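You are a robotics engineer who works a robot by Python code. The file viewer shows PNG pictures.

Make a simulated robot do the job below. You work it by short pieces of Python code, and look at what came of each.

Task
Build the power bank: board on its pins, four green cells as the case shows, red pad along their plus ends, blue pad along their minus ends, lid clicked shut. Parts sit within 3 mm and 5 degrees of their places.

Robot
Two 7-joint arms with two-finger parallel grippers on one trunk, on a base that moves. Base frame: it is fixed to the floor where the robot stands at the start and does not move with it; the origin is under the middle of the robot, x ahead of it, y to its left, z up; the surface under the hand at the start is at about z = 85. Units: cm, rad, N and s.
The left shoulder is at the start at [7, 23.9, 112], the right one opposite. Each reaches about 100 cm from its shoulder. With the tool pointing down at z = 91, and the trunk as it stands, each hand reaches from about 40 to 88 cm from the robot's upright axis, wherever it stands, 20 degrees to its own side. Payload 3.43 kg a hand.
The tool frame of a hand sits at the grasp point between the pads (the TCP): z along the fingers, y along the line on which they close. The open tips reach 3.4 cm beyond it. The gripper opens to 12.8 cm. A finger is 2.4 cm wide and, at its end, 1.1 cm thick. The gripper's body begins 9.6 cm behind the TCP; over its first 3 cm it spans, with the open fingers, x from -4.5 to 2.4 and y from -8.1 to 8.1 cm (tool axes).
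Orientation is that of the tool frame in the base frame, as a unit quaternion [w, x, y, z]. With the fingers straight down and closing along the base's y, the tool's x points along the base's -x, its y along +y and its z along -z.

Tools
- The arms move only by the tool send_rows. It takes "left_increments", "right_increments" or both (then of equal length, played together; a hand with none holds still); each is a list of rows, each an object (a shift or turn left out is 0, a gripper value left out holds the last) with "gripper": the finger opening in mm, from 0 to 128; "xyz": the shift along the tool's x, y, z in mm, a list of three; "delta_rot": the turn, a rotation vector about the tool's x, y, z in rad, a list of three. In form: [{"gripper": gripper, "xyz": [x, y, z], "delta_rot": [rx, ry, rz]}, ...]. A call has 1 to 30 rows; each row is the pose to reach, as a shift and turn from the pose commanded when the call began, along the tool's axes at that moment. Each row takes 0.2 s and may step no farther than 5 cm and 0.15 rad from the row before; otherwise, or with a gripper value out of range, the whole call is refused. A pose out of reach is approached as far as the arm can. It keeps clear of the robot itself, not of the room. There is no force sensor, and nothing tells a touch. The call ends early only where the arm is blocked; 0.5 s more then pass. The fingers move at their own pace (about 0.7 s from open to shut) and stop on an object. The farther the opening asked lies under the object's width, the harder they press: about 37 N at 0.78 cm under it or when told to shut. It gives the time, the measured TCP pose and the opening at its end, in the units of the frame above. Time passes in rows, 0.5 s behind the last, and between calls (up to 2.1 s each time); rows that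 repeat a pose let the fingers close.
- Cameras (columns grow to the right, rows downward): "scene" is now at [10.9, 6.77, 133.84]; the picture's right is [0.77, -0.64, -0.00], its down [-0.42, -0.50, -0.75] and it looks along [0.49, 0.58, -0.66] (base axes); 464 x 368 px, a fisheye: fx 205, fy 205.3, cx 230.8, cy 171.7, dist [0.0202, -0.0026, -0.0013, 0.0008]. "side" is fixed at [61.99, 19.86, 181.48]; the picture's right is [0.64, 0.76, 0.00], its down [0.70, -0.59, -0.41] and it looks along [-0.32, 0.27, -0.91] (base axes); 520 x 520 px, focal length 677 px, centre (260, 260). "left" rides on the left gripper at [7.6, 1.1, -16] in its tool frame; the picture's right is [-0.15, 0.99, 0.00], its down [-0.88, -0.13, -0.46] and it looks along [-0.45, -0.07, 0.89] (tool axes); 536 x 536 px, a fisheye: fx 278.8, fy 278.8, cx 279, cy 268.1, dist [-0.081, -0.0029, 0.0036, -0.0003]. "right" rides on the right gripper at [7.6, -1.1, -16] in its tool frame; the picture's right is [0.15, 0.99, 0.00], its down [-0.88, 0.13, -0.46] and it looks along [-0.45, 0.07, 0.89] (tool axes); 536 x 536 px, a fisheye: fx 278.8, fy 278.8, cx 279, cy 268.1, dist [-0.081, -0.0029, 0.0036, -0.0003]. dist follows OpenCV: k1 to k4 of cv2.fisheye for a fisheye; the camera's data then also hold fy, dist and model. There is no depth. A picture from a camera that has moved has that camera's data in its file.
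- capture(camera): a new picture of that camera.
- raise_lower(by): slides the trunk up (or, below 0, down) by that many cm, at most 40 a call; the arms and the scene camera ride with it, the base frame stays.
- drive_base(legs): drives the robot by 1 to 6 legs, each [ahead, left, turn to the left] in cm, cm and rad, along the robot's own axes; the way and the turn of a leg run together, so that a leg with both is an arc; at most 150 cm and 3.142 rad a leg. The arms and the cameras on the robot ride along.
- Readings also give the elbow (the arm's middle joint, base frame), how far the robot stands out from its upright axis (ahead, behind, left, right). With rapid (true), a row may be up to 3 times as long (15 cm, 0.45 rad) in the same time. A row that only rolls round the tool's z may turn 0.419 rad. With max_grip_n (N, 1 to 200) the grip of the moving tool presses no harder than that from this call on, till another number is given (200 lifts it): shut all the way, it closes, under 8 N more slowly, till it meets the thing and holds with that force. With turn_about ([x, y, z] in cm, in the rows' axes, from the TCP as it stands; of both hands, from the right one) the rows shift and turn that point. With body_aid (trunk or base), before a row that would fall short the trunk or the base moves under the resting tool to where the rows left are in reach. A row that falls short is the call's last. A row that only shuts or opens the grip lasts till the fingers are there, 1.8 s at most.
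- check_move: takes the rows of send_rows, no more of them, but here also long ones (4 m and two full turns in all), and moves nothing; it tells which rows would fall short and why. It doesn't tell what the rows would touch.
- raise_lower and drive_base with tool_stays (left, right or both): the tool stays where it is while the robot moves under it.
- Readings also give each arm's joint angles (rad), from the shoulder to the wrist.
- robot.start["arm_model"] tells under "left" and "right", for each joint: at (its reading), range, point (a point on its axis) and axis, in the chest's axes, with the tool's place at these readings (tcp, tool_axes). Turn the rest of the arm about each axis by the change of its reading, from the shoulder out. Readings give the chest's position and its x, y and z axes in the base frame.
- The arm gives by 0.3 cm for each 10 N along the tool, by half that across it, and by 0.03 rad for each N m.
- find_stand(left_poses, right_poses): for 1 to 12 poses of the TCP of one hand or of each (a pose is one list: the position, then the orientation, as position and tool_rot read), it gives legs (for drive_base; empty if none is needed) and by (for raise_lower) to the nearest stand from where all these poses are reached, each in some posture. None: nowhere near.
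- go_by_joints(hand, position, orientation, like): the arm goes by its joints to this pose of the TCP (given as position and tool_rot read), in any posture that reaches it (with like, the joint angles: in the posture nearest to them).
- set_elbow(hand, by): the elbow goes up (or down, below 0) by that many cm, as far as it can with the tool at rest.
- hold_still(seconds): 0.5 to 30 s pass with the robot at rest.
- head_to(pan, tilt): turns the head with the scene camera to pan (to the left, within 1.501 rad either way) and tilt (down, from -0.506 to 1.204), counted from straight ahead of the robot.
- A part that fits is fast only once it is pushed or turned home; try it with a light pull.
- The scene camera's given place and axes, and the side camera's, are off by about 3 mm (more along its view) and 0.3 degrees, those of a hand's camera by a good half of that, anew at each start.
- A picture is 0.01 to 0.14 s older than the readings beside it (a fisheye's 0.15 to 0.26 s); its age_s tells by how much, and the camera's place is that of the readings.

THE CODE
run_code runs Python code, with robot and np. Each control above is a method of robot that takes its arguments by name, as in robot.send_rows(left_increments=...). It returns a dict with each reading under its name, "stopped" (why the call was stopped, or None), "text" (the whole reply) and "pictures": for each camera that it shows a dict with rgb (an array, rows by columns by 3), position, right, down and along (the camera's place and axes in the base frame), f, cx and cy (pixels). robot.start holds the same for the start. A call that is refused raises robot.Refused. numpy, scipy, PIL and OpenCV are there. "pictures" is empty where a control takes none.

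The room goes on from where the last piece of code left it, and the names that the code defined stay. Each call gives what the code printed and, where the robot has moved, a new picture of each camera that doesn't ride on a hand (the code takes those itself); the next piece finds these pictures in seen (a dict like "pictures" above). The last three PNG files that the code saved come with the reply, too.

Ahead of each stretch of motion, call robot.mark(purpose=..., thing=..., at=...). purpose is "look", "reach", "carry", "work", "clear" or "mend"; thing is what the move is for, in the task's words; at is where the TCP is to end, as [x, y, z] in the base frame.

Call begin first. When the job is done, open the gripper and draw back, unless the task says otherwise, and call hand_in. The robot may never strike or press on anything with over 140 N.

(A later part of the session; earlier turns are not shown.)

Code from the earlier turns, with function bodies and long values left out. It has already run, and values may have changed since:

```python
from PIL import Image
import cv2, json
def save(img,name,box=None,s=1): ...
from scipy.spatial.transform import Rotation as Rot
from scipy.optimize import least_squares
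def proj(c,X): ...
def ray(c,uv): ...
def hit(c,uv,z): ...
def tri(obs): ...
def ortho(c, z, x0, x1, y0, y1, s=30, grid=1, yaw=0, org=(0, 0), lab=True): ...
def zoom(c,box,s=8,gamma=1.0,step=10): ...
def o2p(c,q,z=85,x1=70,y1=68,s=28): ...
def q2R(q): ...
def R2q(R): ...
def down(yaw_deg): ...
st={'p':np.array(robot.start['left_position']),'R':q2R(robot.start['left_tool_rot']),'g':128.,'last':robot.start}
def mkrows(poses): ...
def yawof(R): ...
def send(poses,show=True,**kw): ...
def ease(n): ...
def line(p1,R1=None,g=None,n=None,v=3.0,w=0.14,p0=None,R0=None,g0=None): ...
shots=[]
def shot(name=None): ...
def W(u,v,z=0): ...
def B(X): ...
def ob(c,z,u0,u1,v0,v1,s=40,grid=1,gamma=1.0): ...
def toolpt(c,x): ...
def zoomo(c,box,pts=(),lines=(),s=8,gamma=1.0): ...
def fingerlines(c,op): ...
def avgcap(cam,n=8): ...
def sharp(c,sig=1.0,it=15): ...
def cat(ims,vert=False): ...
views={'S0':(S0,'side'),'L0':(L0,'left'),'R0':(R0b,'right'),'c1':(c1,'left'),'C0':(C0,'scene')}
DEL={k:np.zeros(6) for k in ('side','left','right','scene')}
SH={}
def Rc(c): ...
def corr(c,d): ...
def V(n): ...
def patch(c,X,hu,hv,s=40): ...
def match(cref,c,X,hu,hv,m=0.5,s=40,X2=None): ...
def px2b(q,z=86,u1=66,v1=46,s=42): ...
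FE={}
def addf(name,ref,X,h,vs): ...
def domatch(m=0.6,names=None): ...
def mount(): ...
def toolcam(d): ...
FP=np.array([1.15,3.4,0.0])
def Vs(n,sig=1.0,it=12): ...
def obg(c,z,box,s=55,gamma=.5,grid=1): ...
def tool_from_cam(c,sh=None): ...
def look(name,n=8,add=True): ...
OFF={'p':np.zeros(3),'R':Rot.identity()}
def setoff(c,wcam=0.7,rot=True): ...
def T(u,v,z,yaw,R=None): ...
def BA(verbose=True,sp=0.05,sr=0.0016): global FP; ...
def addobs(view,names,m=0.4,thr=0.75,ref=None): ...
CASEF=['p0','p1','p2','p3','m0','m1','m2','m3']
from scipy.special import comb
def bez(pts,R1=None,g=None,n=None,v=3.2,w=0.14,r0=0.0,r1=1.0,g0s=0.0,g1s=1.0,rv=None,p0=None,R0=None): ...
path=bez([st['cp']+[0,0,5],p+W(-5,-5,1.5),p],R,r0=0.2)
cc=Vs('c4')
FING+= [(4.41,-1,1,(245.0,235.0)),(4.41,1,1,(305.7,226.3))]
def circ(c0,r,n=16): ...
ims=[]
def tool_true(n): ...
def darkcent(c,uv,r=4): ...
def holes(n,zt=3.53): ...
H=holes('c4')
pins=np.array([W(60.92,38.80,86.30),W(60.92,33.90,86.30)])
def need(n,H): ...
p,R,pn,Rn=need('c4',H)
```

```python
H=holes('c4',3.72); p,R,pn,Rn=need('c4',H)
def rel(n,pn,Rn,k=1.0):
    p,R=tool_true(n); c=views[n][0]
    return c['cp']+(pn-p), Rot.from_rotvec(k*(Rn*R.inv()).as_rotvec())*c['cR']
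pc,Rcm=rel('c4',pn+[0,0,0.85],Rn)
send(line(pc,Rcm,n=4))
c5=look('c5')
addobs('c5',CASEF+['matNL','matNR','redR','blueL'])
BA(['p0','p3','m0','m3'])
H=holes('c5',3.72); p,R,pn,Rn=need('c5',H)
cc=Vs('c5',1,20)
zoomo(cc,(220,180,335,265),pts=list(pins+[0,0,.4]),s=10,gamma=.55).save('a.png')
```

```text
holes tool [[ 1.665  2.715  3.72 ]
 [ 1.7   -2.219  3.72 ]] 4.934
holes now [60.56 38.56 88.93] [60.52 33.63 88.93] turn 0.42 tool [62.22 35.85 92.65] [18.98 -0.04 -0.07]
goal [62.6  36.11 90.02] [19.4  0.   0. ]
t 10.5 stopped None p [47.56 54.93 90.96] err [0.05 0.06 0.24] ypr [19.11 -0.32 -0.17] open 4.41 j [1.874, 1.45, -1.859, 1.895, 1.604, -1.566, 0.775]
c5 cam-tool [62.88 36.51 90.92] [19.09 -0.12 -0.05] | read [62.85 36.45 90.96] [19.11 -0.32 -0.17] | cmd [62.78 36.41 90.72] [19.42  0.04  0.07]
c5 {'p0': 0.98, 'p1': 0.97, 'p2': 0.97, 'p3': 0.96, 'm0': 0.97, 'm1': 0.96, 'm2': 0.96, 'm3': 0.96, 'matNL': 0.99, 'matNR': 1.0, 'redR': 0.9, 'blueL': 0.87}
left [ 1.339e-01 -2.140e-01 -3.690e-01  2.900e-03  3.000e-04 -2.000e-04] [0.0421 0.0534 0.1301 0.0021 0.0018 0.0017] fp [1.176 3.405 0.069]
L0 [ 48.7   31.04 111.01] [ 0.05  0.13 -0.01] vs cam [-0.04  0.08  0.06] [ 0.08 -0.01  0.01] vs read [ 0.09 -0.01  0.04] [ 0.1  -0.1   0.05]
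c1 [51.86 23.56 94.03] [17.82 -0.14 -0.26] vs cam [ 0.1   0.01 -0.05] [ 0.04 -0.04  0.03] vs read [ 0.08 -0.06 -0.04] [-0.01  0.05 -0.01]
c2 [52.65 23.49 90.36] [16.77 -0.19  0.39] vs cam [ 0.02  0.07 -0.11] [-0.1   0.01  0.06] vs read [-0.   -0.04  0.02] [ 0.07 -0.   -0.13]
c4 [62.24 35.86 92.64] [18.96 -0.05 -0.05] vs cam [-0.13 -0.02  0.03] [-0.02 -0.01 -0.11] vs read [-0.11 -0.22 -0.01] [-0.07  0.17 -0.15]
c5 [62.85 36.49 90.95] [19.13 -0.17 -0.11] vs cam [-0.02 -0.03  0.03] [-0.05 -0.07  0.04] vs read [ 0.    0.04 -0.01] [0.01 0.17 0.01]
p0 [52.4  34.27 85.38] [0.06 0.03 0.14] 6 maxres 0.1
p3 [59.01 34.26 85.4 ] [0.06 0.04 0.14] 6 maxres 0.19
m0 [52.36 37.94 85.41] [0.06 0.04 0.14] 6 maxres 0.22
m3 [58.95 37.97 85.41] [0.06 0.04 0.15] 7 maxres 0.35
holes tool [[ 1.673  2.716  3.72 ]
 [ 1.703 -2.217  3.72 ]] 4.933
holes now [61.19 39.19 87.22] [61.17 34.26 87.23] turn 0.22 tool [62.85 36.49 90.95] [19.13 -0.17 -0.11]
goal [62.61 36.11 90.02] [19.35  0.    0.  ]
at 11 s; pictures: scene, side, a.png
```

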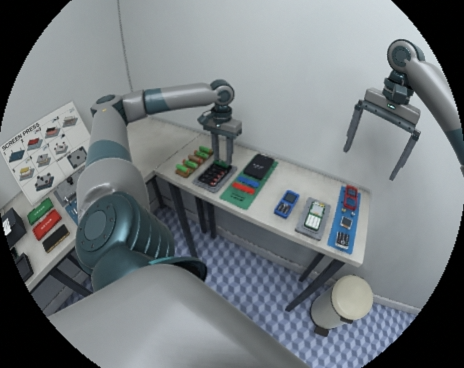

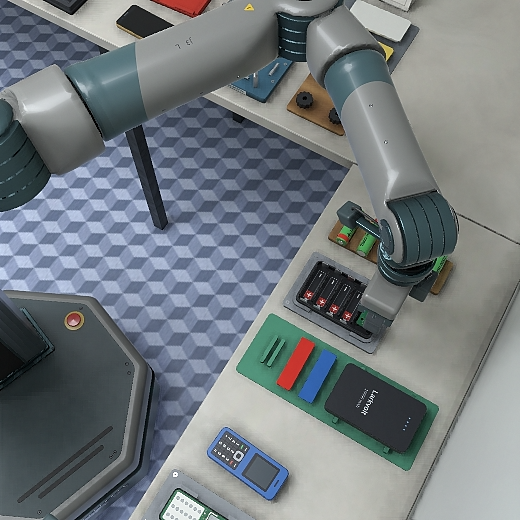

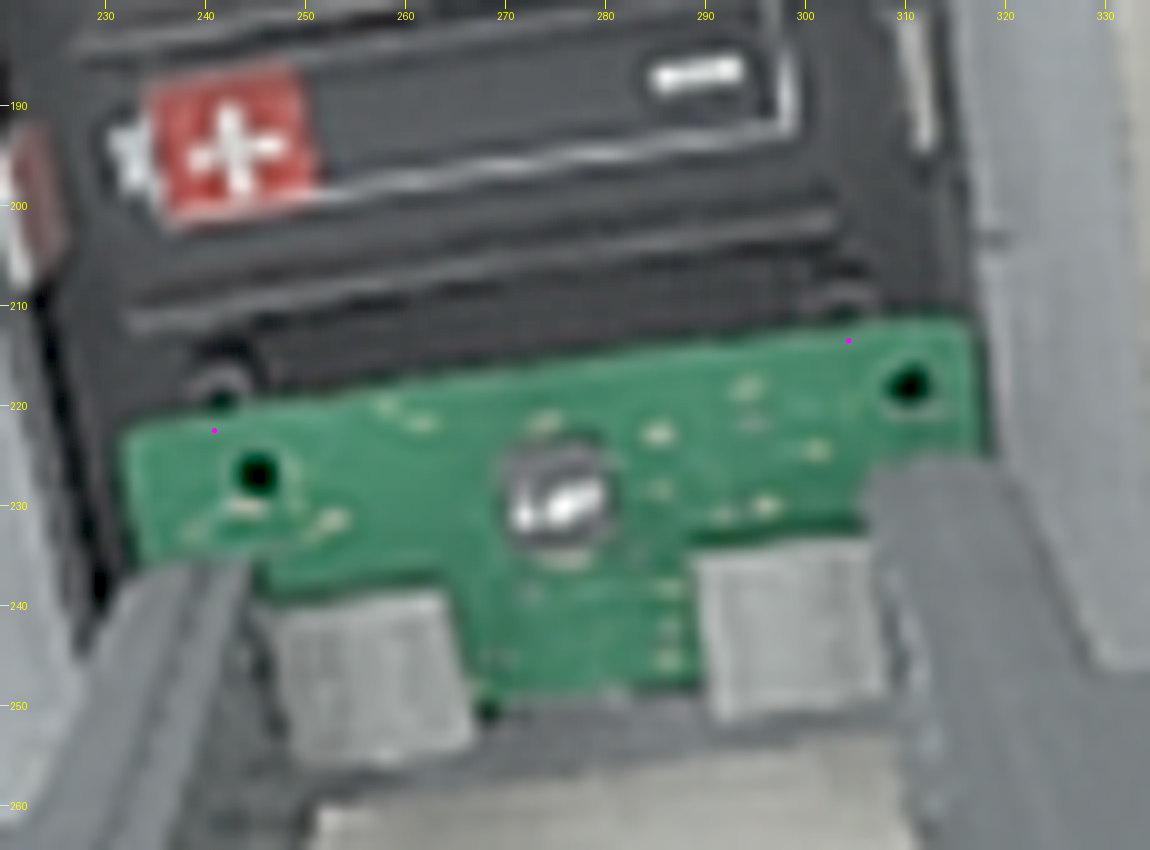

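```python
for i in range(3):
    r=robot.capture(camera='left')['pictures']['left']; p,R=tool_from_cam(r); print(B(p).round(2),yawof(R).round(2),r['age_s'])
c5b=look('c5b')
addobs('c5b',CASEF+['matNL','matNR','redR','blueL'])
for n in CASEF+['matNL']: print(n,(FE[n]['obs']['c5b']-FE[n]['obs']['c5']).round(2))
print(st['last']['text'])
r=robot.check_move(left_increments=[{'xyz':[0,0,0]}]); print(r.keys(), r['text'])
```

```text
[62.88 36.51 90.92] [19.09 -0.12 -0.05] 0.215
[62.88 36.51 90.92] [19.09 -0.12 -0.05] 0.215
[62.88 36.51 90.92] [19.09 -0.12 -0.05] 0.215
c5b cam-tool [62.88 36.51 90.92] [19.09 -0.12 -0.05] | read [62.85 36.45 90.96] [19.11 -0.32 -0.17] | cmd [62.78 36.41 90.72] [19.42  0.04  0.07]
c5b {'p0': 0.98, 'p1': 0.97, 'p2': 0.97, 'p3': 0.96, 'm0': 0.97, 'm1': 0.97, 'm2': 0.95, 'm3': 0.96, 'matNL': 0.99, 'matNR': 1.0, 'redR': 0.9, 'blueL': 0.87}
p0 [-0. -0.]
p1 [-0.   -0.01]
p2 [-0.01 -0.  ]
p3 [0.01 0.  ]
m0 [0.01 0.01]
m1 [ 0. -0.]
m2 [-0.  0.]
m3 [-0.01  0.01]
matNL [0.01 0.01]
time: 10.5
left_position: [47.56, 54.93, 90.96]
left_tool_rot: [0.003, -0.166, 0.986, -0.001]
left_opening: 4.41
left_joint angles: [1.874, 1.45, -1.859, 1.895, 1.604, -1.566, 0.775]
left_elbow: [15.26, 66.06, 114.72]
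right_position: [59.33, 10.66, 111.72]
right_tool_rot: [-0.001, -0.001, 1.0, -0.001]
right_opening: 12.83
right_joint angles: [1.733, -0.052, -1.159, 1.253, 1.604, -2.002, 1.344]
right_elbow: [48.91, -19.07, 121.22]
left joints allow a turn about the tool's z of: [3.665, -2.094]
trunk travel left (down, up): [-61.1, 32.9]
robot x, y, heading: [0.03, -0.08, -0.002]
stands out: [64.1, 29.9, 73.5, 30.1]
chest position: [0.43, 0.29, 113.09]
chest axes: [[1.0, 0.0, -0.0037], [0.0, 1.0, -0.0025], [0.0037, 0.0025, 1.0]]
head pan, tilt: [0.871, 0.712]
dict_keys(['stopped', 'text', 'every row is in reach', 'pictures']) every row is in reach
at 11 s; pictures: scene, side
```

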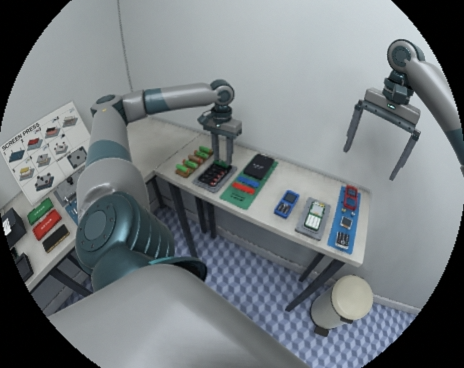

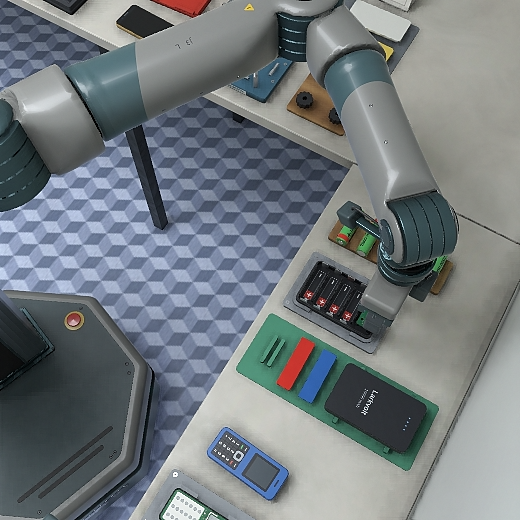

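```python
for n in CASEF+['matNL','matNR','redR','blueL']: FE[n]['obs'].pop('c5b',None)
views.pop('c5b'); shots.pop()
pins=np.array([W(60.92,38.82,86.27),W(60.92,33.89,86.27)])
p,R,pn,Rn=need('c5',H)
pc,Rcm=rel('c5',pn+[0,0,0.72],Rn,k=0.5)
pc=pc+0.15*(st['cp']-pc)*[1,1,0]
send(line(pc,Rcm,n=2)+[(pc,Rcm,None)])
c6=look('c6')
addobs('c6',CASEF+['matNL','matNR','redR','blueL'])
BA(['p0','p3','m0','m3'])
H=holes('c6',3.72); p,R,pn,Rn=need('c6',H)
cc=Vs('c6',1,20)
zoomo(cc,(220,180,335,265),pts=list(pins+[0,0,.4])+list(pins-[0,0,.15]),s=10,gamma=.55).save('a.png')
```

```text
holes now [61.19 39.19 87.22] [61.17 34.26 87.23] turn 0.22 tool [62.85 36.49 90.95] [19.13 -0.17 -0.11]
goal [62.61 36.12 89.99] [19.35  0.    0.  ]
t 11.3 stopped None p [47.49 54.54 90.6 ] err [0.08 0.04 0.12] ypr [19.7  -0.09 -0.13] open 4.41 j [1.869, 1.449, -1.861, 1.908, 1.602, -1.56, 0.796]
c6 cam-tool [62.6  36.14 90.72] [19.56 -0.09 -0.12] | read [62.66 36.11 90.6 ] [19.7  -0.09 -0.13] | cmd [62.58 36.1  90.48] [19.54  0.12  0.12]
c6 {'p0': 0.98, 'p1': 0.97, 'p2': 0.97, 'p3': 0.96, 'm0': 0.97, 'm1': 0.96, 'm2': 0.95, 'm3': 0.96, 'matNL': 0.99, 'matNR': 1.0, 'redR': 0.91, 'blueL': 0.9}
left [ 0.1407 -0.2057 -0.3637  0.0033  0.     -0.0007] [0.041  0.0529 0.1296 0.0021 0.0017 0.0016] fp [1.175 3.403 0.068]
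c1 [51.84 23.55 94.04] [17.82 -0.14 -0.26] vs cam [ 0.08  0.01 -0.04] [ 0.04 -0.03  0.02] vs read [ 0.06 -0.07 -0.03] [-0.01  0.05 -0.01]
c2 [52.63 23.49 90.37] [16.77 -0.18  0.39] vs cam [-0.    0.06 -0.09] [-0.1   0.02  0.05] vs read [-0.02 -0.05  0.03] [ 0.07  0.   -0.14]
c4 [62.19 35.83 92.64] [18.96 -0.04 -0.05] vs cam [-0.17 -0.06  0.03] [-0.02  0.   -0.12] vs read [-0.16 -0.25 -0.01] [-0.07  0.18 -0.16]
c5 [62.81 36.46 90.95] [19.12 -0.15 -0.11] vs cam [-0.07 -0.06  0.03] [-0.06 -0.05  0.03] vs read [-0.04  0.   -0.01] [-0.    0.18  0.01]
c6 [62.74 36.2  90.69] [19.64 -0.13 -0.12] vs cam [ 0.14  0.05 -0.03] [ 0.02 -0.04  0.08] vs read [0.08 0.09 0.09] [ 0.02 -0.03 -0.06]
p0 [52.36 34.24 85.44] [0.06 0.03 0.14] 7 maxres 0.1
p3 [58.95 34.23 85.46] [0.06 0.03 0.14] 7 maxres 0.19
m0 [52.32 37.9  85.46] [0.06 0.04 0.14] 7 maxres 0.21
m3 [58.89 37.93 85.46] [0.06 0.04 0.14] 8 maxres 0.37
holes tool [[ 1.67   2.721  3.72 ]
 [ 1.697 -2.22   3.72 ]] 4.94
holes now [61.05 38.89 86.96] [61.07 33.95 86.97] turn -0.32 tool [62.74 36.2  90.69] [19.64 -0.13 -0.12]
goal [62.6  36.11 89.99] [19.32  0.    0.  ]
at 11 s; pictures: scene, side, a.png
```

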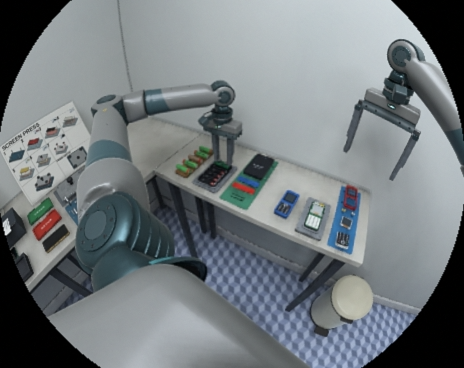

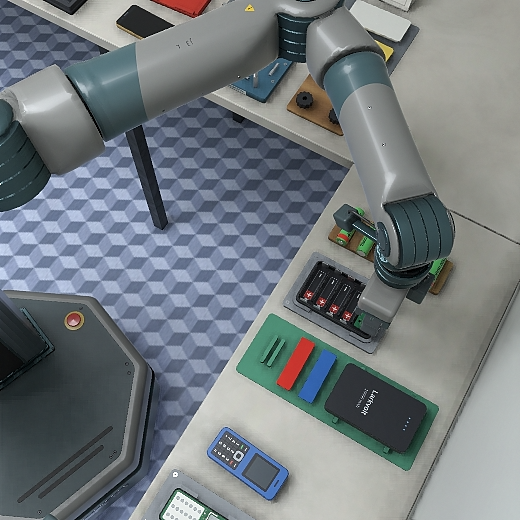

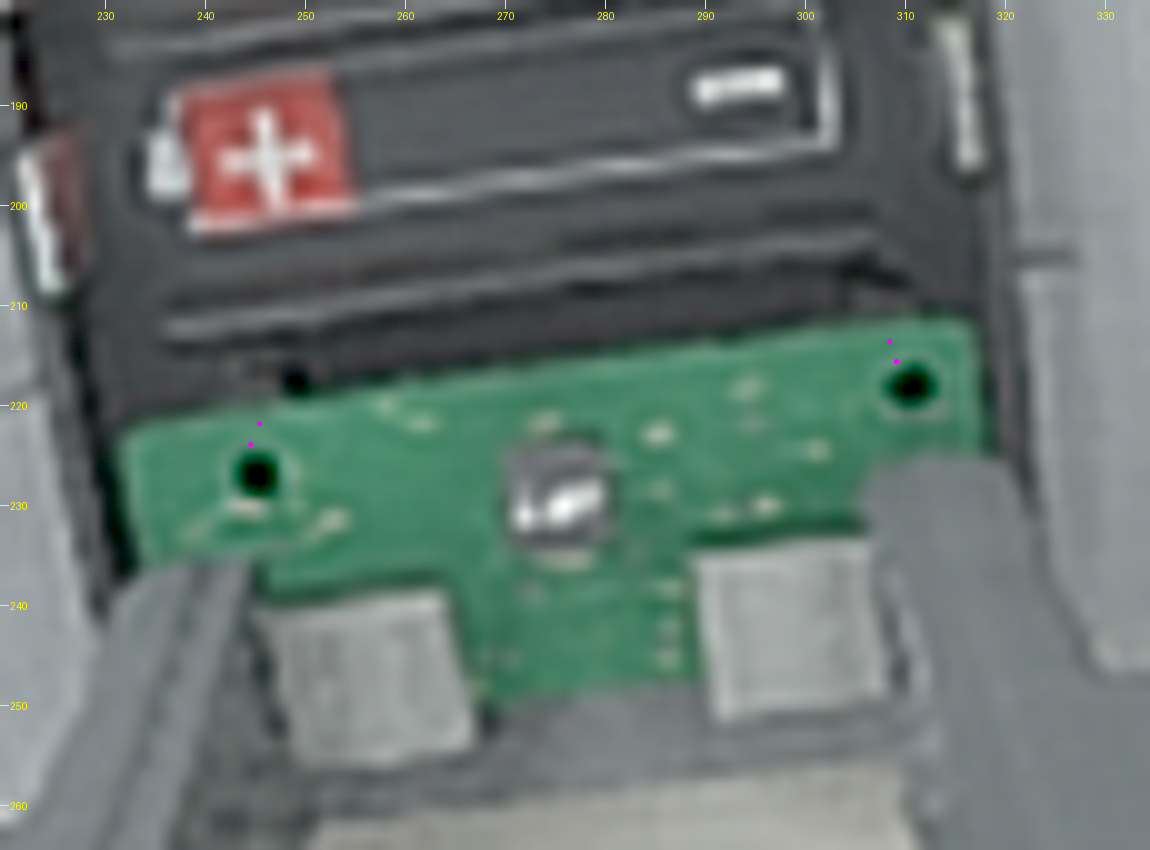

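```python
c6b=look('c6b')
addobs('c6b',CASEF+['matNL','matNR','redR','blueL'])
for n in CASEF+['matNL']: print(n,(FE[n]['obs']['c6b']-FE[n]['obs']['c6']).round(2))
print(c6b['age_s'],c6['age_s'],c6['sd'],c6b['sd'])
```

```text
c6b cam-tool [62.6  36.14 90.72] [19.56 -0.09 -0.12] | read [62.66 36.11 90.6 ] [19.7  -0.09 -0.13] | cmd [62.58 36.1  90.48] [19.54  0.12  0.12]
c6b {'p0': 0.98, 'p1': 0.97, 'p2': 0.97, 'p3': 0.96, 'm0': 0.97, 'm1': 0.96, 'm2': 0.95, 'm3': 0.96, 'matNL': 0.99, 'matNR': 1.0, 'redR': 0.91, 'blueL': 0.9}
p0 [0. 0.]
p1 [0.01 0.01]
p2 [-0.01 -0.  ]
p3 [ 0. -0.]
m0 [-0.  0.]
m1 [-0.02  0.  ]
m2 [-0.01  0.  ]
m3 [0.   0.01]
matNL [0.   0.05]
0.235 0.235 3.1534747969076924 3.682058030776239
at 11 s; pictures: none, as the robot has not moved
```

```python
def dropview(n):
    for f in FE.values(): f['obs'].pop(n,None)
    views.pop(n,None); SH.pop(n,None)
dropview('c6b')
r=robot.hold_still(seconds=0.5); print(r['time'],r['left_position'],r['left_tool_rot'],r['left_joint angles'])
st['p']=np.array(r['left_position']); st['R']=q2R(r['left_tool_rot']); st['last']=r
c7=look('c7')
addobs('c7',CASEF+['matNL','matNR','redR','blueL'])
for n in CASEF+['matNL']: print(n,(FE[n]['obs']['c7']-FE[n]['obs']['c6']).round(2))
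```

```text
11.8 [47.48, 54.55, 90.6] [0.001, -0.171, 0.985, -0.001] [1.868, 1.449, -1.861, 1.908, 1.602, -1.56, 0.796]
c7 cam-tool [62.58 36.16 90.72] [19.57 -0.06 -0.15] | read [62.65 36.12 90.6 ] [19.7  -0.09 -0.13] | cmd [62.58 36.1  90.48] [19.54  0.12  0.12]
c7 {'p0': 0.98, 'p1': 0.97, 'p2': 0.97, 'p3': 0.96, 'm0': 0.97, 'm1': 0.96, 'm2': 0.95, 'm3': 0.96, 'matNL': 0.99, 'matNR': 1.0, 'redR': 0.91, 'blueL': 0.9}
p0 [1.6  1.01]
p1 [1.58 1.16]
p2 [1.7  1.22]
p3 [1.7  1.38]
m0 [1.73 1.07]
m1 [1.85 1.23]
m2 [1.88 1.34]
m3 [1.61 1.5 ]
matNL [1.2  0.86]
at 12 s; pictures: scene, side
```

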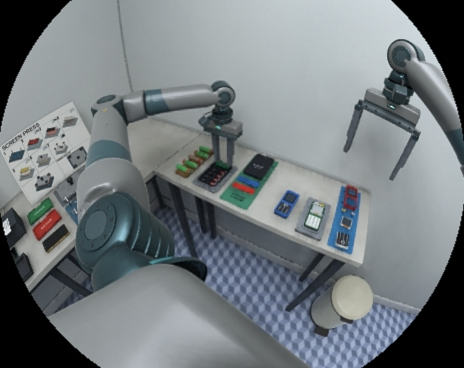

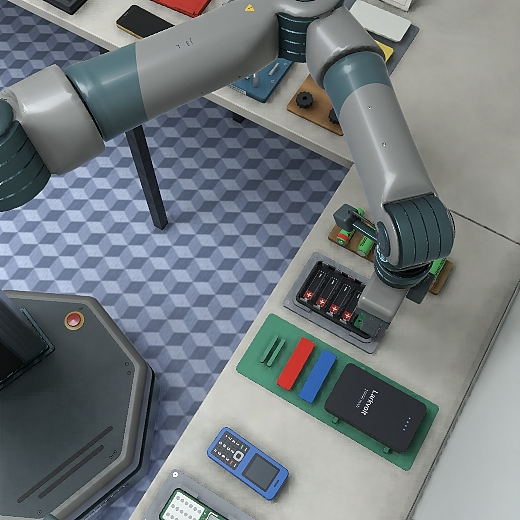

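```python
LOOSE={'c1':1.5,'c2':1.5,'c4':3,'c5':2,'c6':3}
import inspect
def BA(verbose=True,sp=0.05,sr=0.0016):
    global FP
    names=[n for n,f in FE.items() if len(f['obs'])>=2]; cams=list(DEL); sv=[n for n,(c,k) in views.items() if k=='left']
    def unpack(x):
        D={k:x[6*i:6*i+6] for i,k in enumerate(cams)}; o=6*len(cams)
        S={n:x[o+6*i:o+6*i+6] for i,n in enumerate(sv)}; o+=6*len(sv)
        return D,S,x[o:o+3],x[o+3:].reshape(-1,3)
    byv={v:[(i,FE[n]['obs'][v]) for i,n in enumerate(names) if v in FE[n]['obs']] for v in views}
    pri={n:tool_from_cam(views[n][0]) for n in sv}
    def res(x):
        D,S,fp,X=unpack(x); r=[]
        for v,l in byv.items():
            if not l: continue
            c=corr(views[v][0],D[views[v][1]]+S.get(v,0))
            r.append(((proj(c,X[[i for i,_ in l]])-np.array([u for _,u in l]))/0.22).ravel())
        tc=toolcam(D['left'])
        r.append(((proj(tc,[[sx*fp[0],sy*(op/2+fp[2]),fp[1]] for op,sy,sx,uv in FING])-np.array([f[3] for f in FING]))/0.6).ravel())
        r.append((fp-[1.15,3.4,0])/[.1,.05,.03])
        for k in cams: r.append(D[k]/(np.array([.18,.18,.25,.0032,.0032,.0032]) if k in('left','right') else np.array([.3,.3,.6,.0052,.0052,.0052])))
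        for n in sv:
            c=views[n][0]; p,R=tool_from_cam(c,S[n]); k=LOOSE.get(n,1)
            r+= [(p-pri[n][0])/sp/k,(R*pri[n][1].inv()).as_rotvec()/sr,(p-c['tp'])/(sp*1.2*k),(R*c['tR'].inv()).as_rotvec()/(sr*1.2)]
        return np.concatenate(r)
    x0=np.concatenate([DEL[k] for k in cams]+[SH.get(n,np.zeros(6)) for n in sv]+[FP]+[FE[n]['X'] for n in names])
    s=least_squares(res,x0,loss='soft_l1',f_scale=2.0,x_scale='jac',max_nfev=15)
    D,S,fp,X=unpack(s.x); DEL.update(D); SH.update(S); FP=fp
    cov=np.linalg.pinv(s.jac.T@s.jac); sd=np.sqrt(np.diag(cov)); Ds,Ss,fs,Xs=unpack(sd)
    for n,x in zip(names,X): FE[n]['X']=x
    if verbose:
        print('left',D['left'].round(4),Ds['left'].round(4),'fp',fp.round(3))
        for n in sv[-3:]:
            c=views[n][0]; p,R=tool_from_cam(c,S[n]); print(n,B(p).round(2),yawof(R).round(2),'vs cam',B(p-pri[n][0]).round(2),(R*pri[n][1].inv()).as_rotvec(degrees=True).round(2),'vs read',B(p-c['tp']).round(2),(R*c['tR'].inv()).as_rotvec(degrees=True).round(2))
        for n,x,e in zip(names,X,Xs):
            if verbose is True or n in verbose: print(n,B(x).round(2),e.round(2),len(FE[n]['obs']),'maxres',max(np.abs(proj(V(v),x)-uv).max() for v,uv in FE[n]['obs'].items()).round(2))
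BA(CASEF)
def casec(): return np.mean([FE[n]['X'] for n in CASEF],0)
cb=B(casec()); print('case ref',cb.round(3))
# pins were measured when the case ref was (55.67,36.095,85.44)
pins=np.array([casec()+W(5.24,2.72,0.84),casec()+W(5.24,-2.21,0.84)])
H=holes('c7',3.72); p,R,pn,Rn=need('c7',H); print(B(pins[0]),B(pins[1]))
cc=Vs('c7',1,20)
zoomo(cc,(220,180,335,265),pts=list(pins+[0,0,.4])+list(pins-[0,0,.15]),s=10,gamma=.55).save('a.png')
```

```text
left [ 0.0992 -0.2223 -0.3668  0.0024  0.0019 -0.0006] [0.0416 0.0522 0.1295 0.0021 0.0017 0.0017] fp [1.176 3.402 0.067]
c5 [62.78 36.48 90.99] [19.12 -0.18 -0.12] vs cam [-0.09 -0.03  0.08] [-0.05 -0.08  0.04] vs read [-0.07  0.03  0.03] [0.01 0.15 0.01]
c6 [62.72 36.22 90.72] [19.65 -0.1  -0.13] vs cam [ 0.12  0.08 -0.  ] [-0.   -0.02  0.08] vs read [0.06 0.12 0.12] [ 0.   -0.01 -0.05]
c7 [62.6  36.1  90.66] [19.63 -0.08 -0.15] vs cam [ 0.03 -0.06 -0.06] [ 0.01 -0.02  0.05] vs read [-0.05 -0.02  0.06] [-0.02  0.01 -0.07]
p0 [52.35 34.26 85.48] [0.06 0.03 0.14] 8 maxres 0.09
p1 [54.56 34.25 85.48] [0.06 0.03 0.14] 8 maxres 0.14
p2 [56.76 34.26 85.48] [0.06 0.03 0.14] 8 maxres 0.09
p3 [58.93 34.26 85.5 ] [0.06 0.03 0.14] 8 maxres 0.19
m0 [52.3  37.92 85.5 ] [0.06 0.04 0.14] 8 maxres 0.23
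m1 [54.49 37.93 85.51] [0.06 0.04 0.15] 8 maxres 0.17
m2 [56.67 37.94 85.51] [0.06 0.04 0.15] 9 maxres 0.36
m3 [58.87 37.96 85.5 ] [0.06 0.04 0.15] 9 maxres 0.37
case ref [55.614 36.096 85.495]
holes tool [[ 1.672  2.718  3.72 ]
 [ 1.698 -2.22   3.72 ]] 4.938
holes now [60.91 38.8  86.93] [60.94 33.86 86.94] turn -0.33 tool [62.6  36.1  90.66] [19.63 -0.08 -0.15]
goal [62.54 36.11 90.05] [19.29  0.    0.  ]
[60.85430548 38.81613599 86.3348481 ] [60.85430548 33.88613599 86.3348481 ]
at 12 s; pictures: a.png
```

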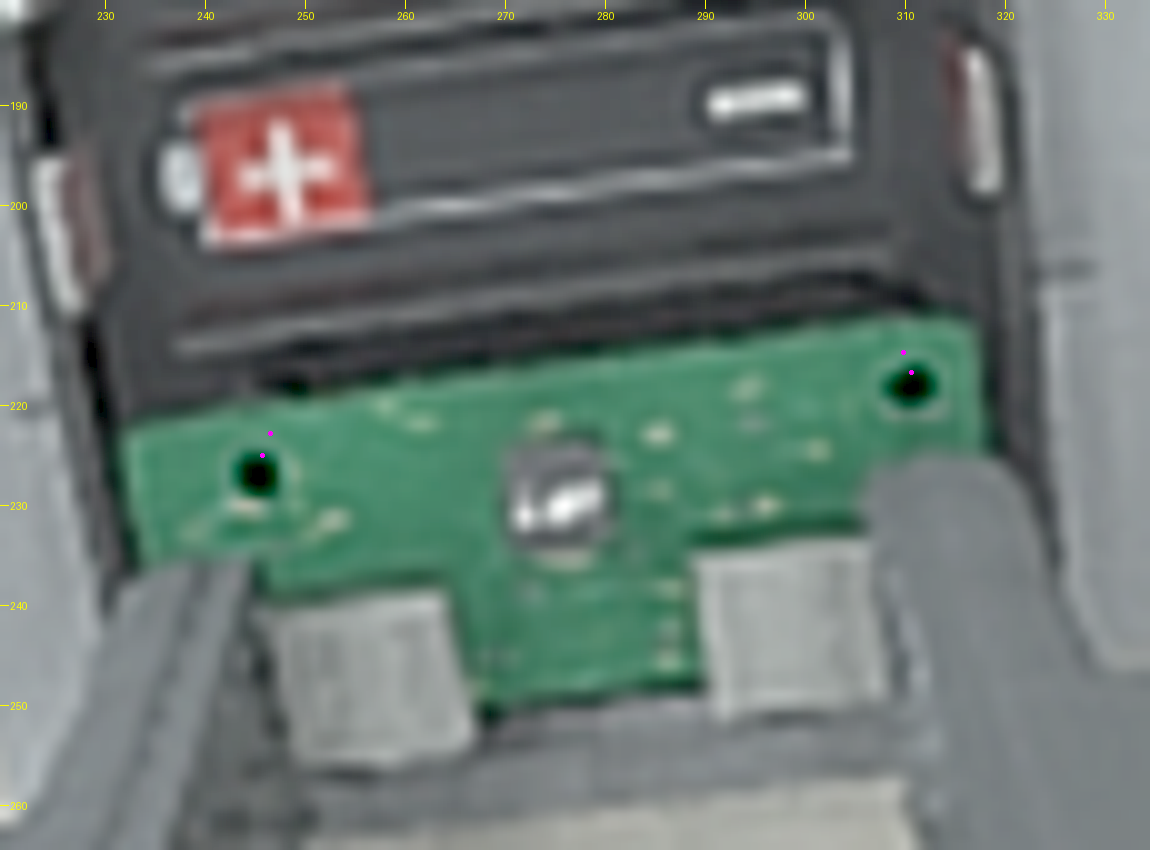

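```python
def settle(s=0.5):
    r=robot.hold_still(seconds=s); st['p']=np.array(r['left_position']); st['R']=q2R(r['left_tool_rot']); st['last']=r
    return r
def locate(n,names,m=0.45,thr=0.8,verbose=True):
    # pose of one view from known marks (pnp with weak priors), no global refit
    c=views[n][0]; SH[n]=np.zeros(6)
    for it in range(2):
        obs=[]
        for k in names:
            f=FE[k]; X=hit(V(f['ref']),f['uv'],f['X'][2])
            try: uv,q=match(V(f['ref']),V(n),X,*f['h'],m=m if it==0 else .25)
            except Exception as e: continue
            f['obs'].pop(n,None)
            if q>thr: obs.append((k,uv)); f['obs'][n]=uv
        p0,R0_=tool_from_cam(c)
        def res(s):
            p,R=tool_from_cam(c,s); cc=corr(c,DEL['left']+s)
            return np.concatenate([((proj(cc,FE[k]['X'])-uv)/.22) for k,uv in obs]+[(p-p0)/.06,(R*R0_.inv()).as_rotvec()/.0016,(p-c['tp'])/.07,(R*c['tR'].inv()).as_rotvec()/.002])
        s=least_squares(res,SH[n],loss='soft_l1',f_scale=2,x_scale=[.05]*3+[.002]*3); SH[n]=s.x
    p,R=tool_true(n)
    if verbose: print(n,'true tool',B(p).round(2),yawof(R).round(2),'marks',[k for k,_ in obs],'rms px',(np.sqrt(np.mean(s.fun[:2*len(obs)]**2))*.22).round(2) if obs else None,'true-cmd',B(p-c['cp']).round(2))
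    return p,R
pc,Rcm=rel('c7',pn,Rn,k=0.6)
p_mid=pc.copy(); p_mid[2]=st['cp'][2]-0.12
send([(p_mid,Rcm,None)]+line(pc-[0,0,.15],Rcm,n=4,p0=p_mid,R0=Rcm))
settle()
c8=look('c8'); locate('c8',CASEF+['matNL','matNR','redR','blueL'])
H8=holes('c8',3.72); need('c8',H8)
zoomo(Vs('c8',1,20),(220,180,335,265),s=10,gamma=.55).save('a.png')
```

```text
t 12.9 stopped None p [47.3  54.45 90.22] err [-0.05 -0.04  0.5 ] ypr [19.7  -0.23 -0.04] open 4.41 j [1.857, 1.449, -1.862, 1.911, 1.595, -1.546, 0.799]
c8 cam-tool [62.63 36.07 90.18] [19.62 -0.23 -0.18] | read [62.45 36.08 90.22] [19.7  -0.23 -0.04] | cmd [62.51 36.1  89.72] [19.34  0.17  0.21]
c8 true tool [62.49 36.07 90.2 ] [19.63 -0.24 -0.14] marks ['p0', 'p1', 'p2', 'p3', 'm0', 'm1', 'm2', 'm3', 'matNL', 'matNR', 'redR', 'blueL'] rms px 0.14 true-cmd [-0.02 -0.03  0.47]
holes tool [[ 1.643  2.717  3.72 ]
 [ 1.718 -2.21   3.72 ]] 4.927
holes now [60.83 38.76 86.46] [60.81 33.84 86.47] turn 0.24 tool [62.49 36.07 90.2 ] [19.63 -0.24 -0.14]
goal [62.54 36.12 90.05] [19.87  0.    0.  ]
at 13 s; pictures: scene, side, a.png
```

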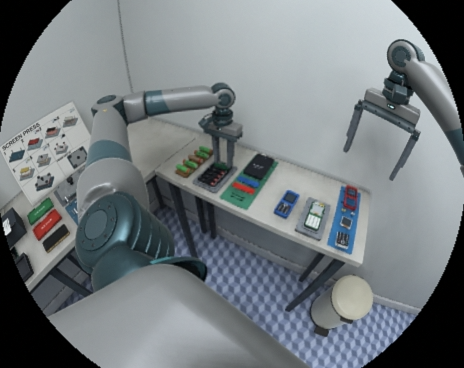

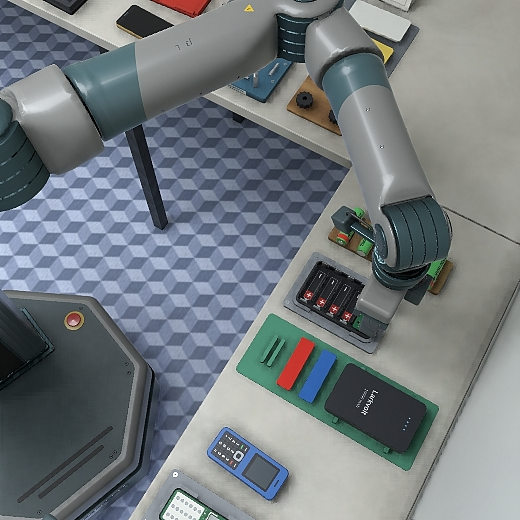

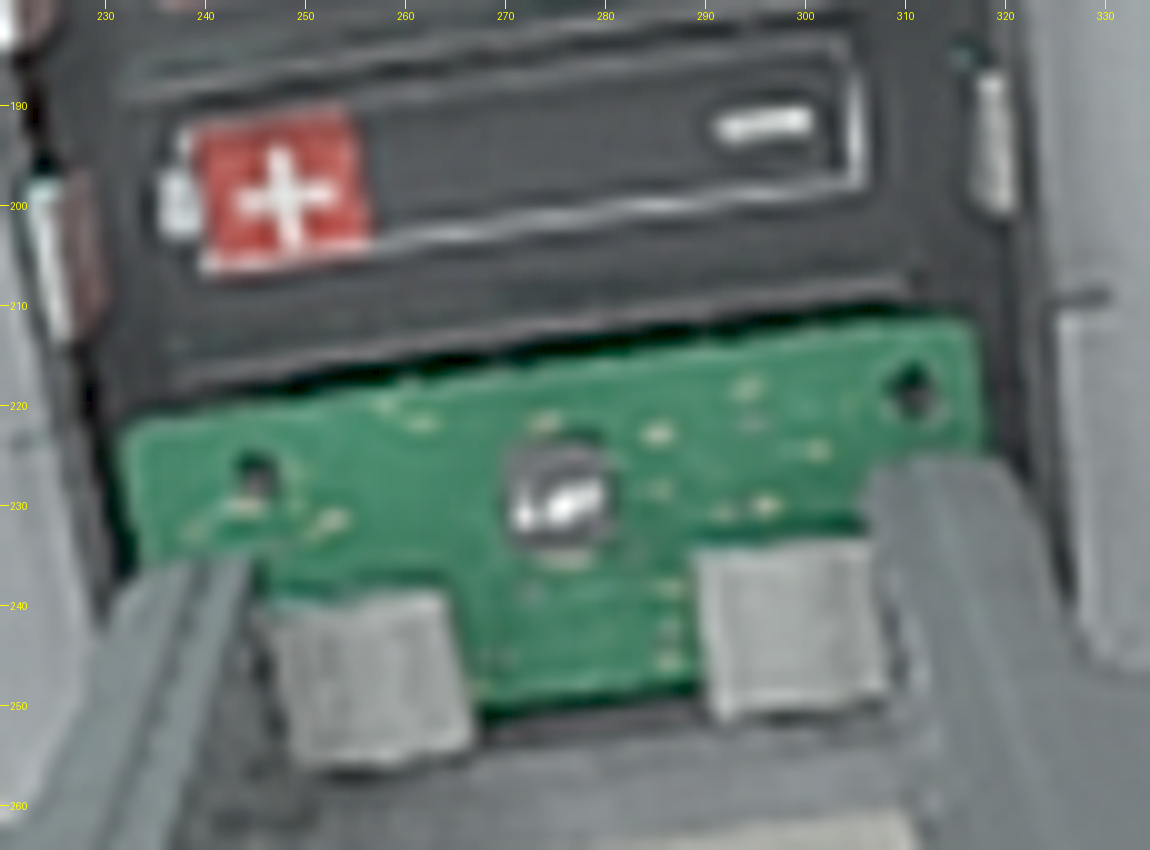

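```python
robot.mark(purpose='work',thing='board',at=W(62.5,36.1,90.0).round(1).tolist())
send(line(st['cp']-[0,0,.4],n=2))
settle()
c9=look('c9'); locate('c9',CASEF+['matNL','matNR','redR','blueL'])
zoomo(Vs('c9',1,20),(220,180,335,265),s=10,gamma=.55).save('a.png')
def track(c0,c1_,uv,h=7):
    u,v=int(round(uv[0])),int(round(uv[1])); s=8
    A=cv2.resize(np.float32(c0['f32'][v-h:v+h+1,u-h:u+h+1]),None,fx=s,fy=s,interpolation=cv2.INTER_CUBIC); m=4
    Bq=cv2.resize(np.float32(c1_['f32'][v-h-m:v+h+m+1,u-h-m:u+h+m+1]),None,fx=s,fy=s,interpolation=cv2.INTER_CUBIC)
    r=cv2.matchTemplate(Bq,A,cv2.TM_CCOEFF_NORMED); i,j=np.unravel_index(r.argmax(),r.shape); return np.array([j/s-m,i/s-m]),round(float(r.max()),2)
for uv in ((275,229),(262,241),(292,236),(235,224),(314,213)): print(uv,track(c7,c8,uv,5),track(c7,c9,uv,5))
```

```text
t 14.1 stopped None p [47.3  54.44 90.2 ] err [-0.05 -0.05  0.88] ypr [19.58 -0.36  0.05] open 4.41 j [1.852, 1.447, -1.861, 1.909, 1.592, -1.545, 0.798]
c9 cam-tool [62.5  35.96 90.08] [19.57 -0.2   0.1 ] | read [62.46 36.07 90.2 ] [19.56 -0.25  0.07] | cmd [62.51 36.1  89.32] [19.34  0.17  0.21]
c9 true tool [62.5  36.05 90.16] [19.59 -0.23  0.08] marks ['p0', 'p1', 'p2', 'p3', 'm0', 'm1', 'm2', 'm3', 'matNL', 'matNR', 'redR', 'blueL'] rms px 0.12 true-cmd [-0.02 -0.05  0.84]
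(275, 229) (array([0., 0.]), 1.0) (array([0., 0.]), 1.0)
(262, 241) (array([0., 0.]), 1.0) (array([0., 0.]), 1.0)
(292, 236) (array([ 0.  , -0.25]), 0.99) (array([ 0.  , -0.25]), 0.99)
(235, 224) (array([-0.125, -0.25 ]), 0.99) (array([-0.125, -0.25 ]), 0.99)
(314, 213) (array([0.  , 0.25]), 0.96) (array([0.  , 0.25]), 0.96)
at 15 s; pictures: scene, side, a.png
```

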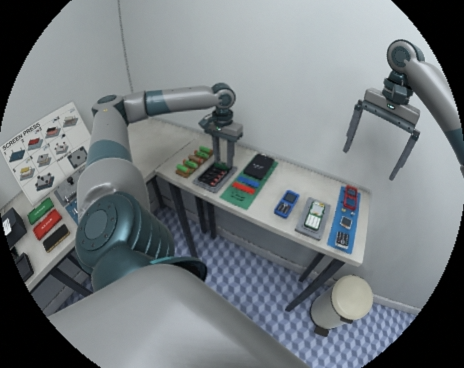

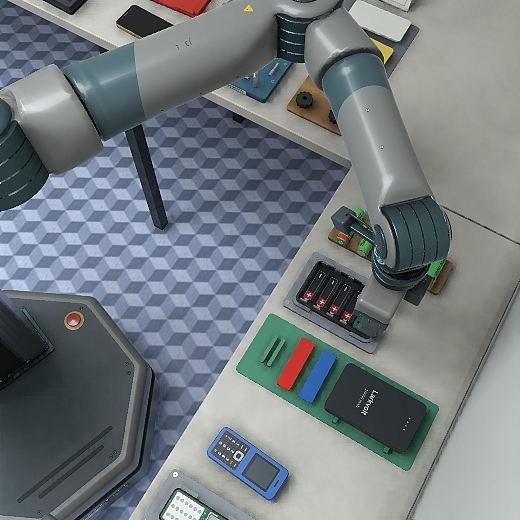

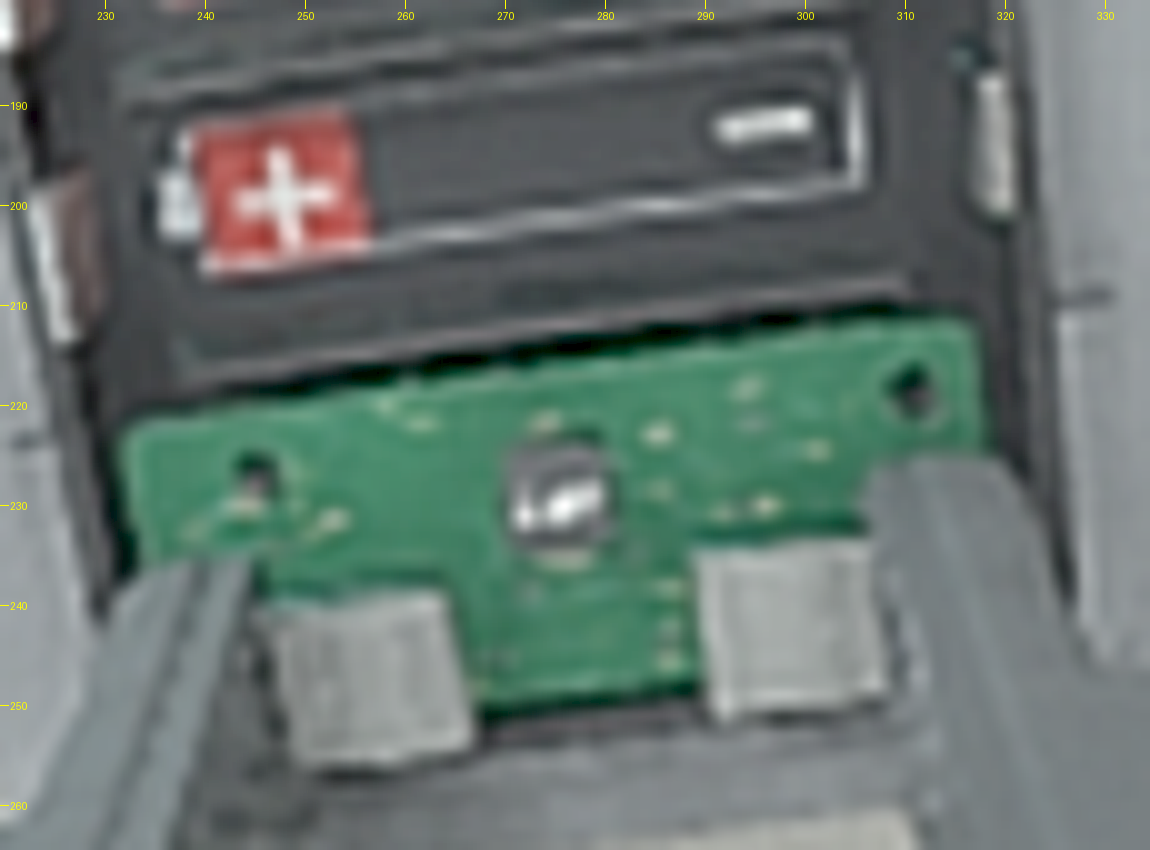

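```python
send(line(st['cp']+[0,0,.92],n=3))
settle()
c10=look('c10'); locate('c10',CASEF+['matNL','matNR','redR','blueL'])
zoomo(Vs('c10',1,20),(220,180,335,265),s=10,gamma=.55).save('a.png')
for uv in ((275,229),(247,199),(296,191),(100,200),(150,230)): print(uv,track(c9,c10,uv,7))
```

```text
t 15.7 stopped None p [47.34 54.32 90.3 ] err [-0.01 -0.17  0.06] ypr [19.45 -0.06  0.34] open 4.41 j [1.855, 1.445, -1.855, 1.915, 1.593, -1.56, 0.805]
c10 cam-tool [62.47 35.93 90.38] [19.36  0.    0.41] | read [62.44 35.95 90.32] [19.45 -0.06  0.34] | cmd [62.51 36.1  90.24] [19.34  0.17  0.21]
c10 true tool [62.48 36.01 90.35] [19.52 -0.03  0.34] marks ['p0', 'p1', 'p2', 'p3', 'm0', 'm1', 'm2', 'm3', 'matNL', 'matNR', 'redR', 'blueL'] rms px 0.17 true-cmd [-0.03 -0.09  0.11]
(275, 229) (array([0., 0.]), 1.0)
(247, 199) (array([ 0.375, -0.125]), 0.99)
(296, 191) (array([0.125, 0.   ]), 1.0)
(100, 200) (array([1., 0.]), 0.99)
(150, 230) (array([0.625, 0.   ]), 0.97)
at 16 s; pictures: scene, side, a.png
```

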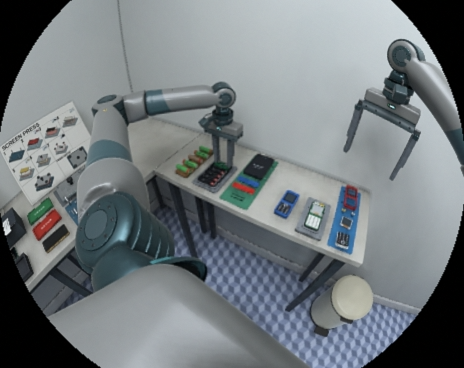

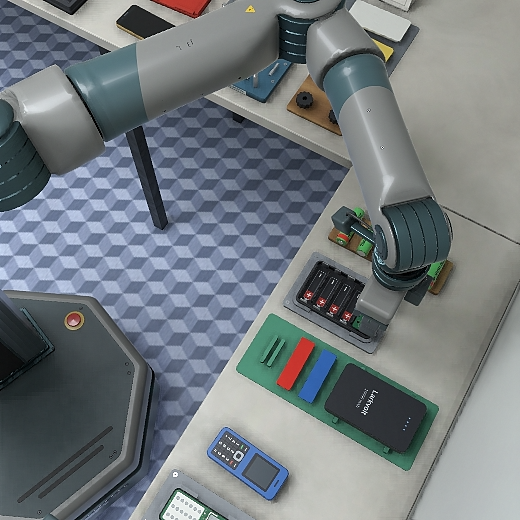

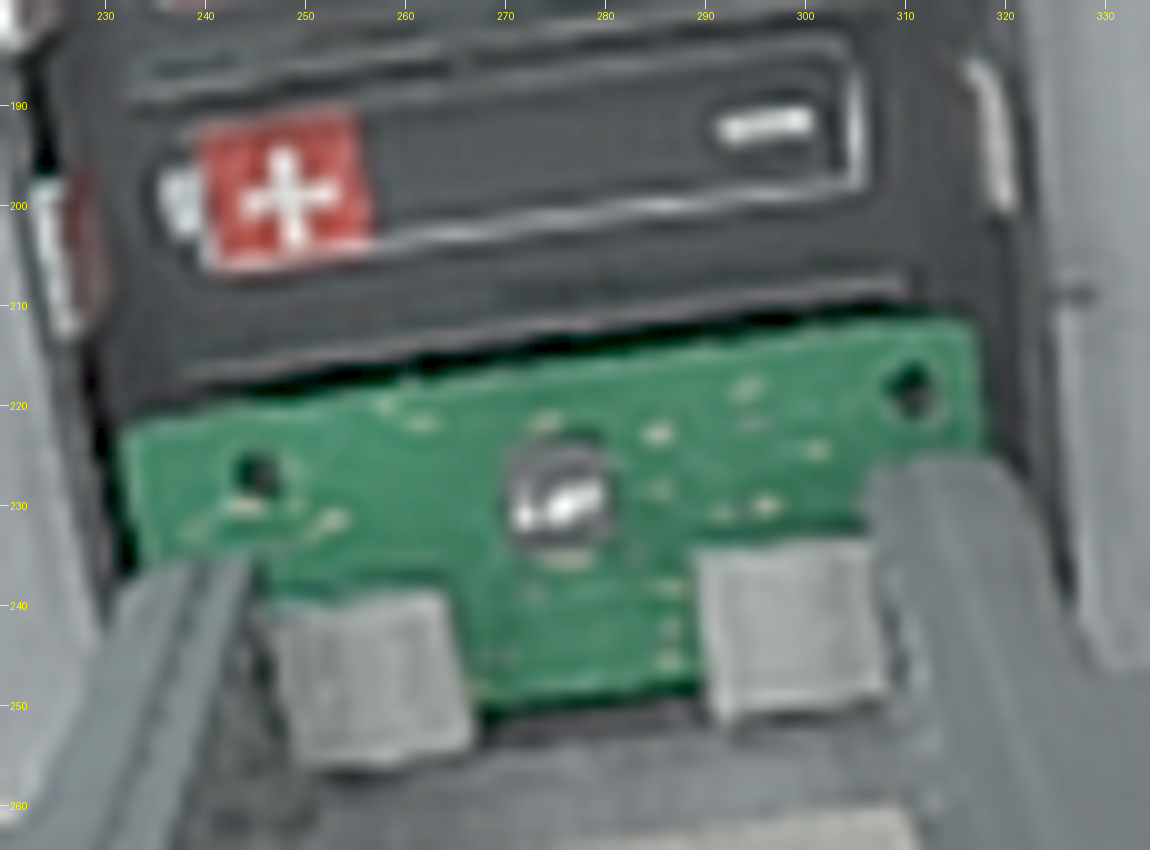

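```python
for n in ('c1','c2','c4','c7'): print(n,B(V(n)['position']).round(1))
box=(49,71,41.5,53)
cat([ob(V('S0'),86.6,*box,s=40),ob(Vs('c4'),86.6,*box,s=40),ob(Vs('c2'),86.6,*box,s=40)]).save('a.png')
box=(50.5,61,38,41)
ims=[ob(Vs(n,1,20) if n!='S0' else V(n),86.7,*box,s=100,gamma=.6,grid=.5) for n in ('c7','c4','c2','S0')]
cat(ims).save('b.png')
box=(50.5,61,31.3,34.3)
ims=[ob(Vs(n,1,20) if n!='S0' else V(n),86.7,*box,s=100,gamma=.6,grid=.5) for n in ('c7','c4','c2','S0')]
cat(ims).save('c.png')
```

```text
c1 [ 43.9  25.  110.1]
c2 [ 44.7  24.9 106.4]
c4 [ 54.2  37.1 108.7]
c7 [ 54.7  37.3 106.7]
at 16 s; pictures: a.png, b.png, c.png
```

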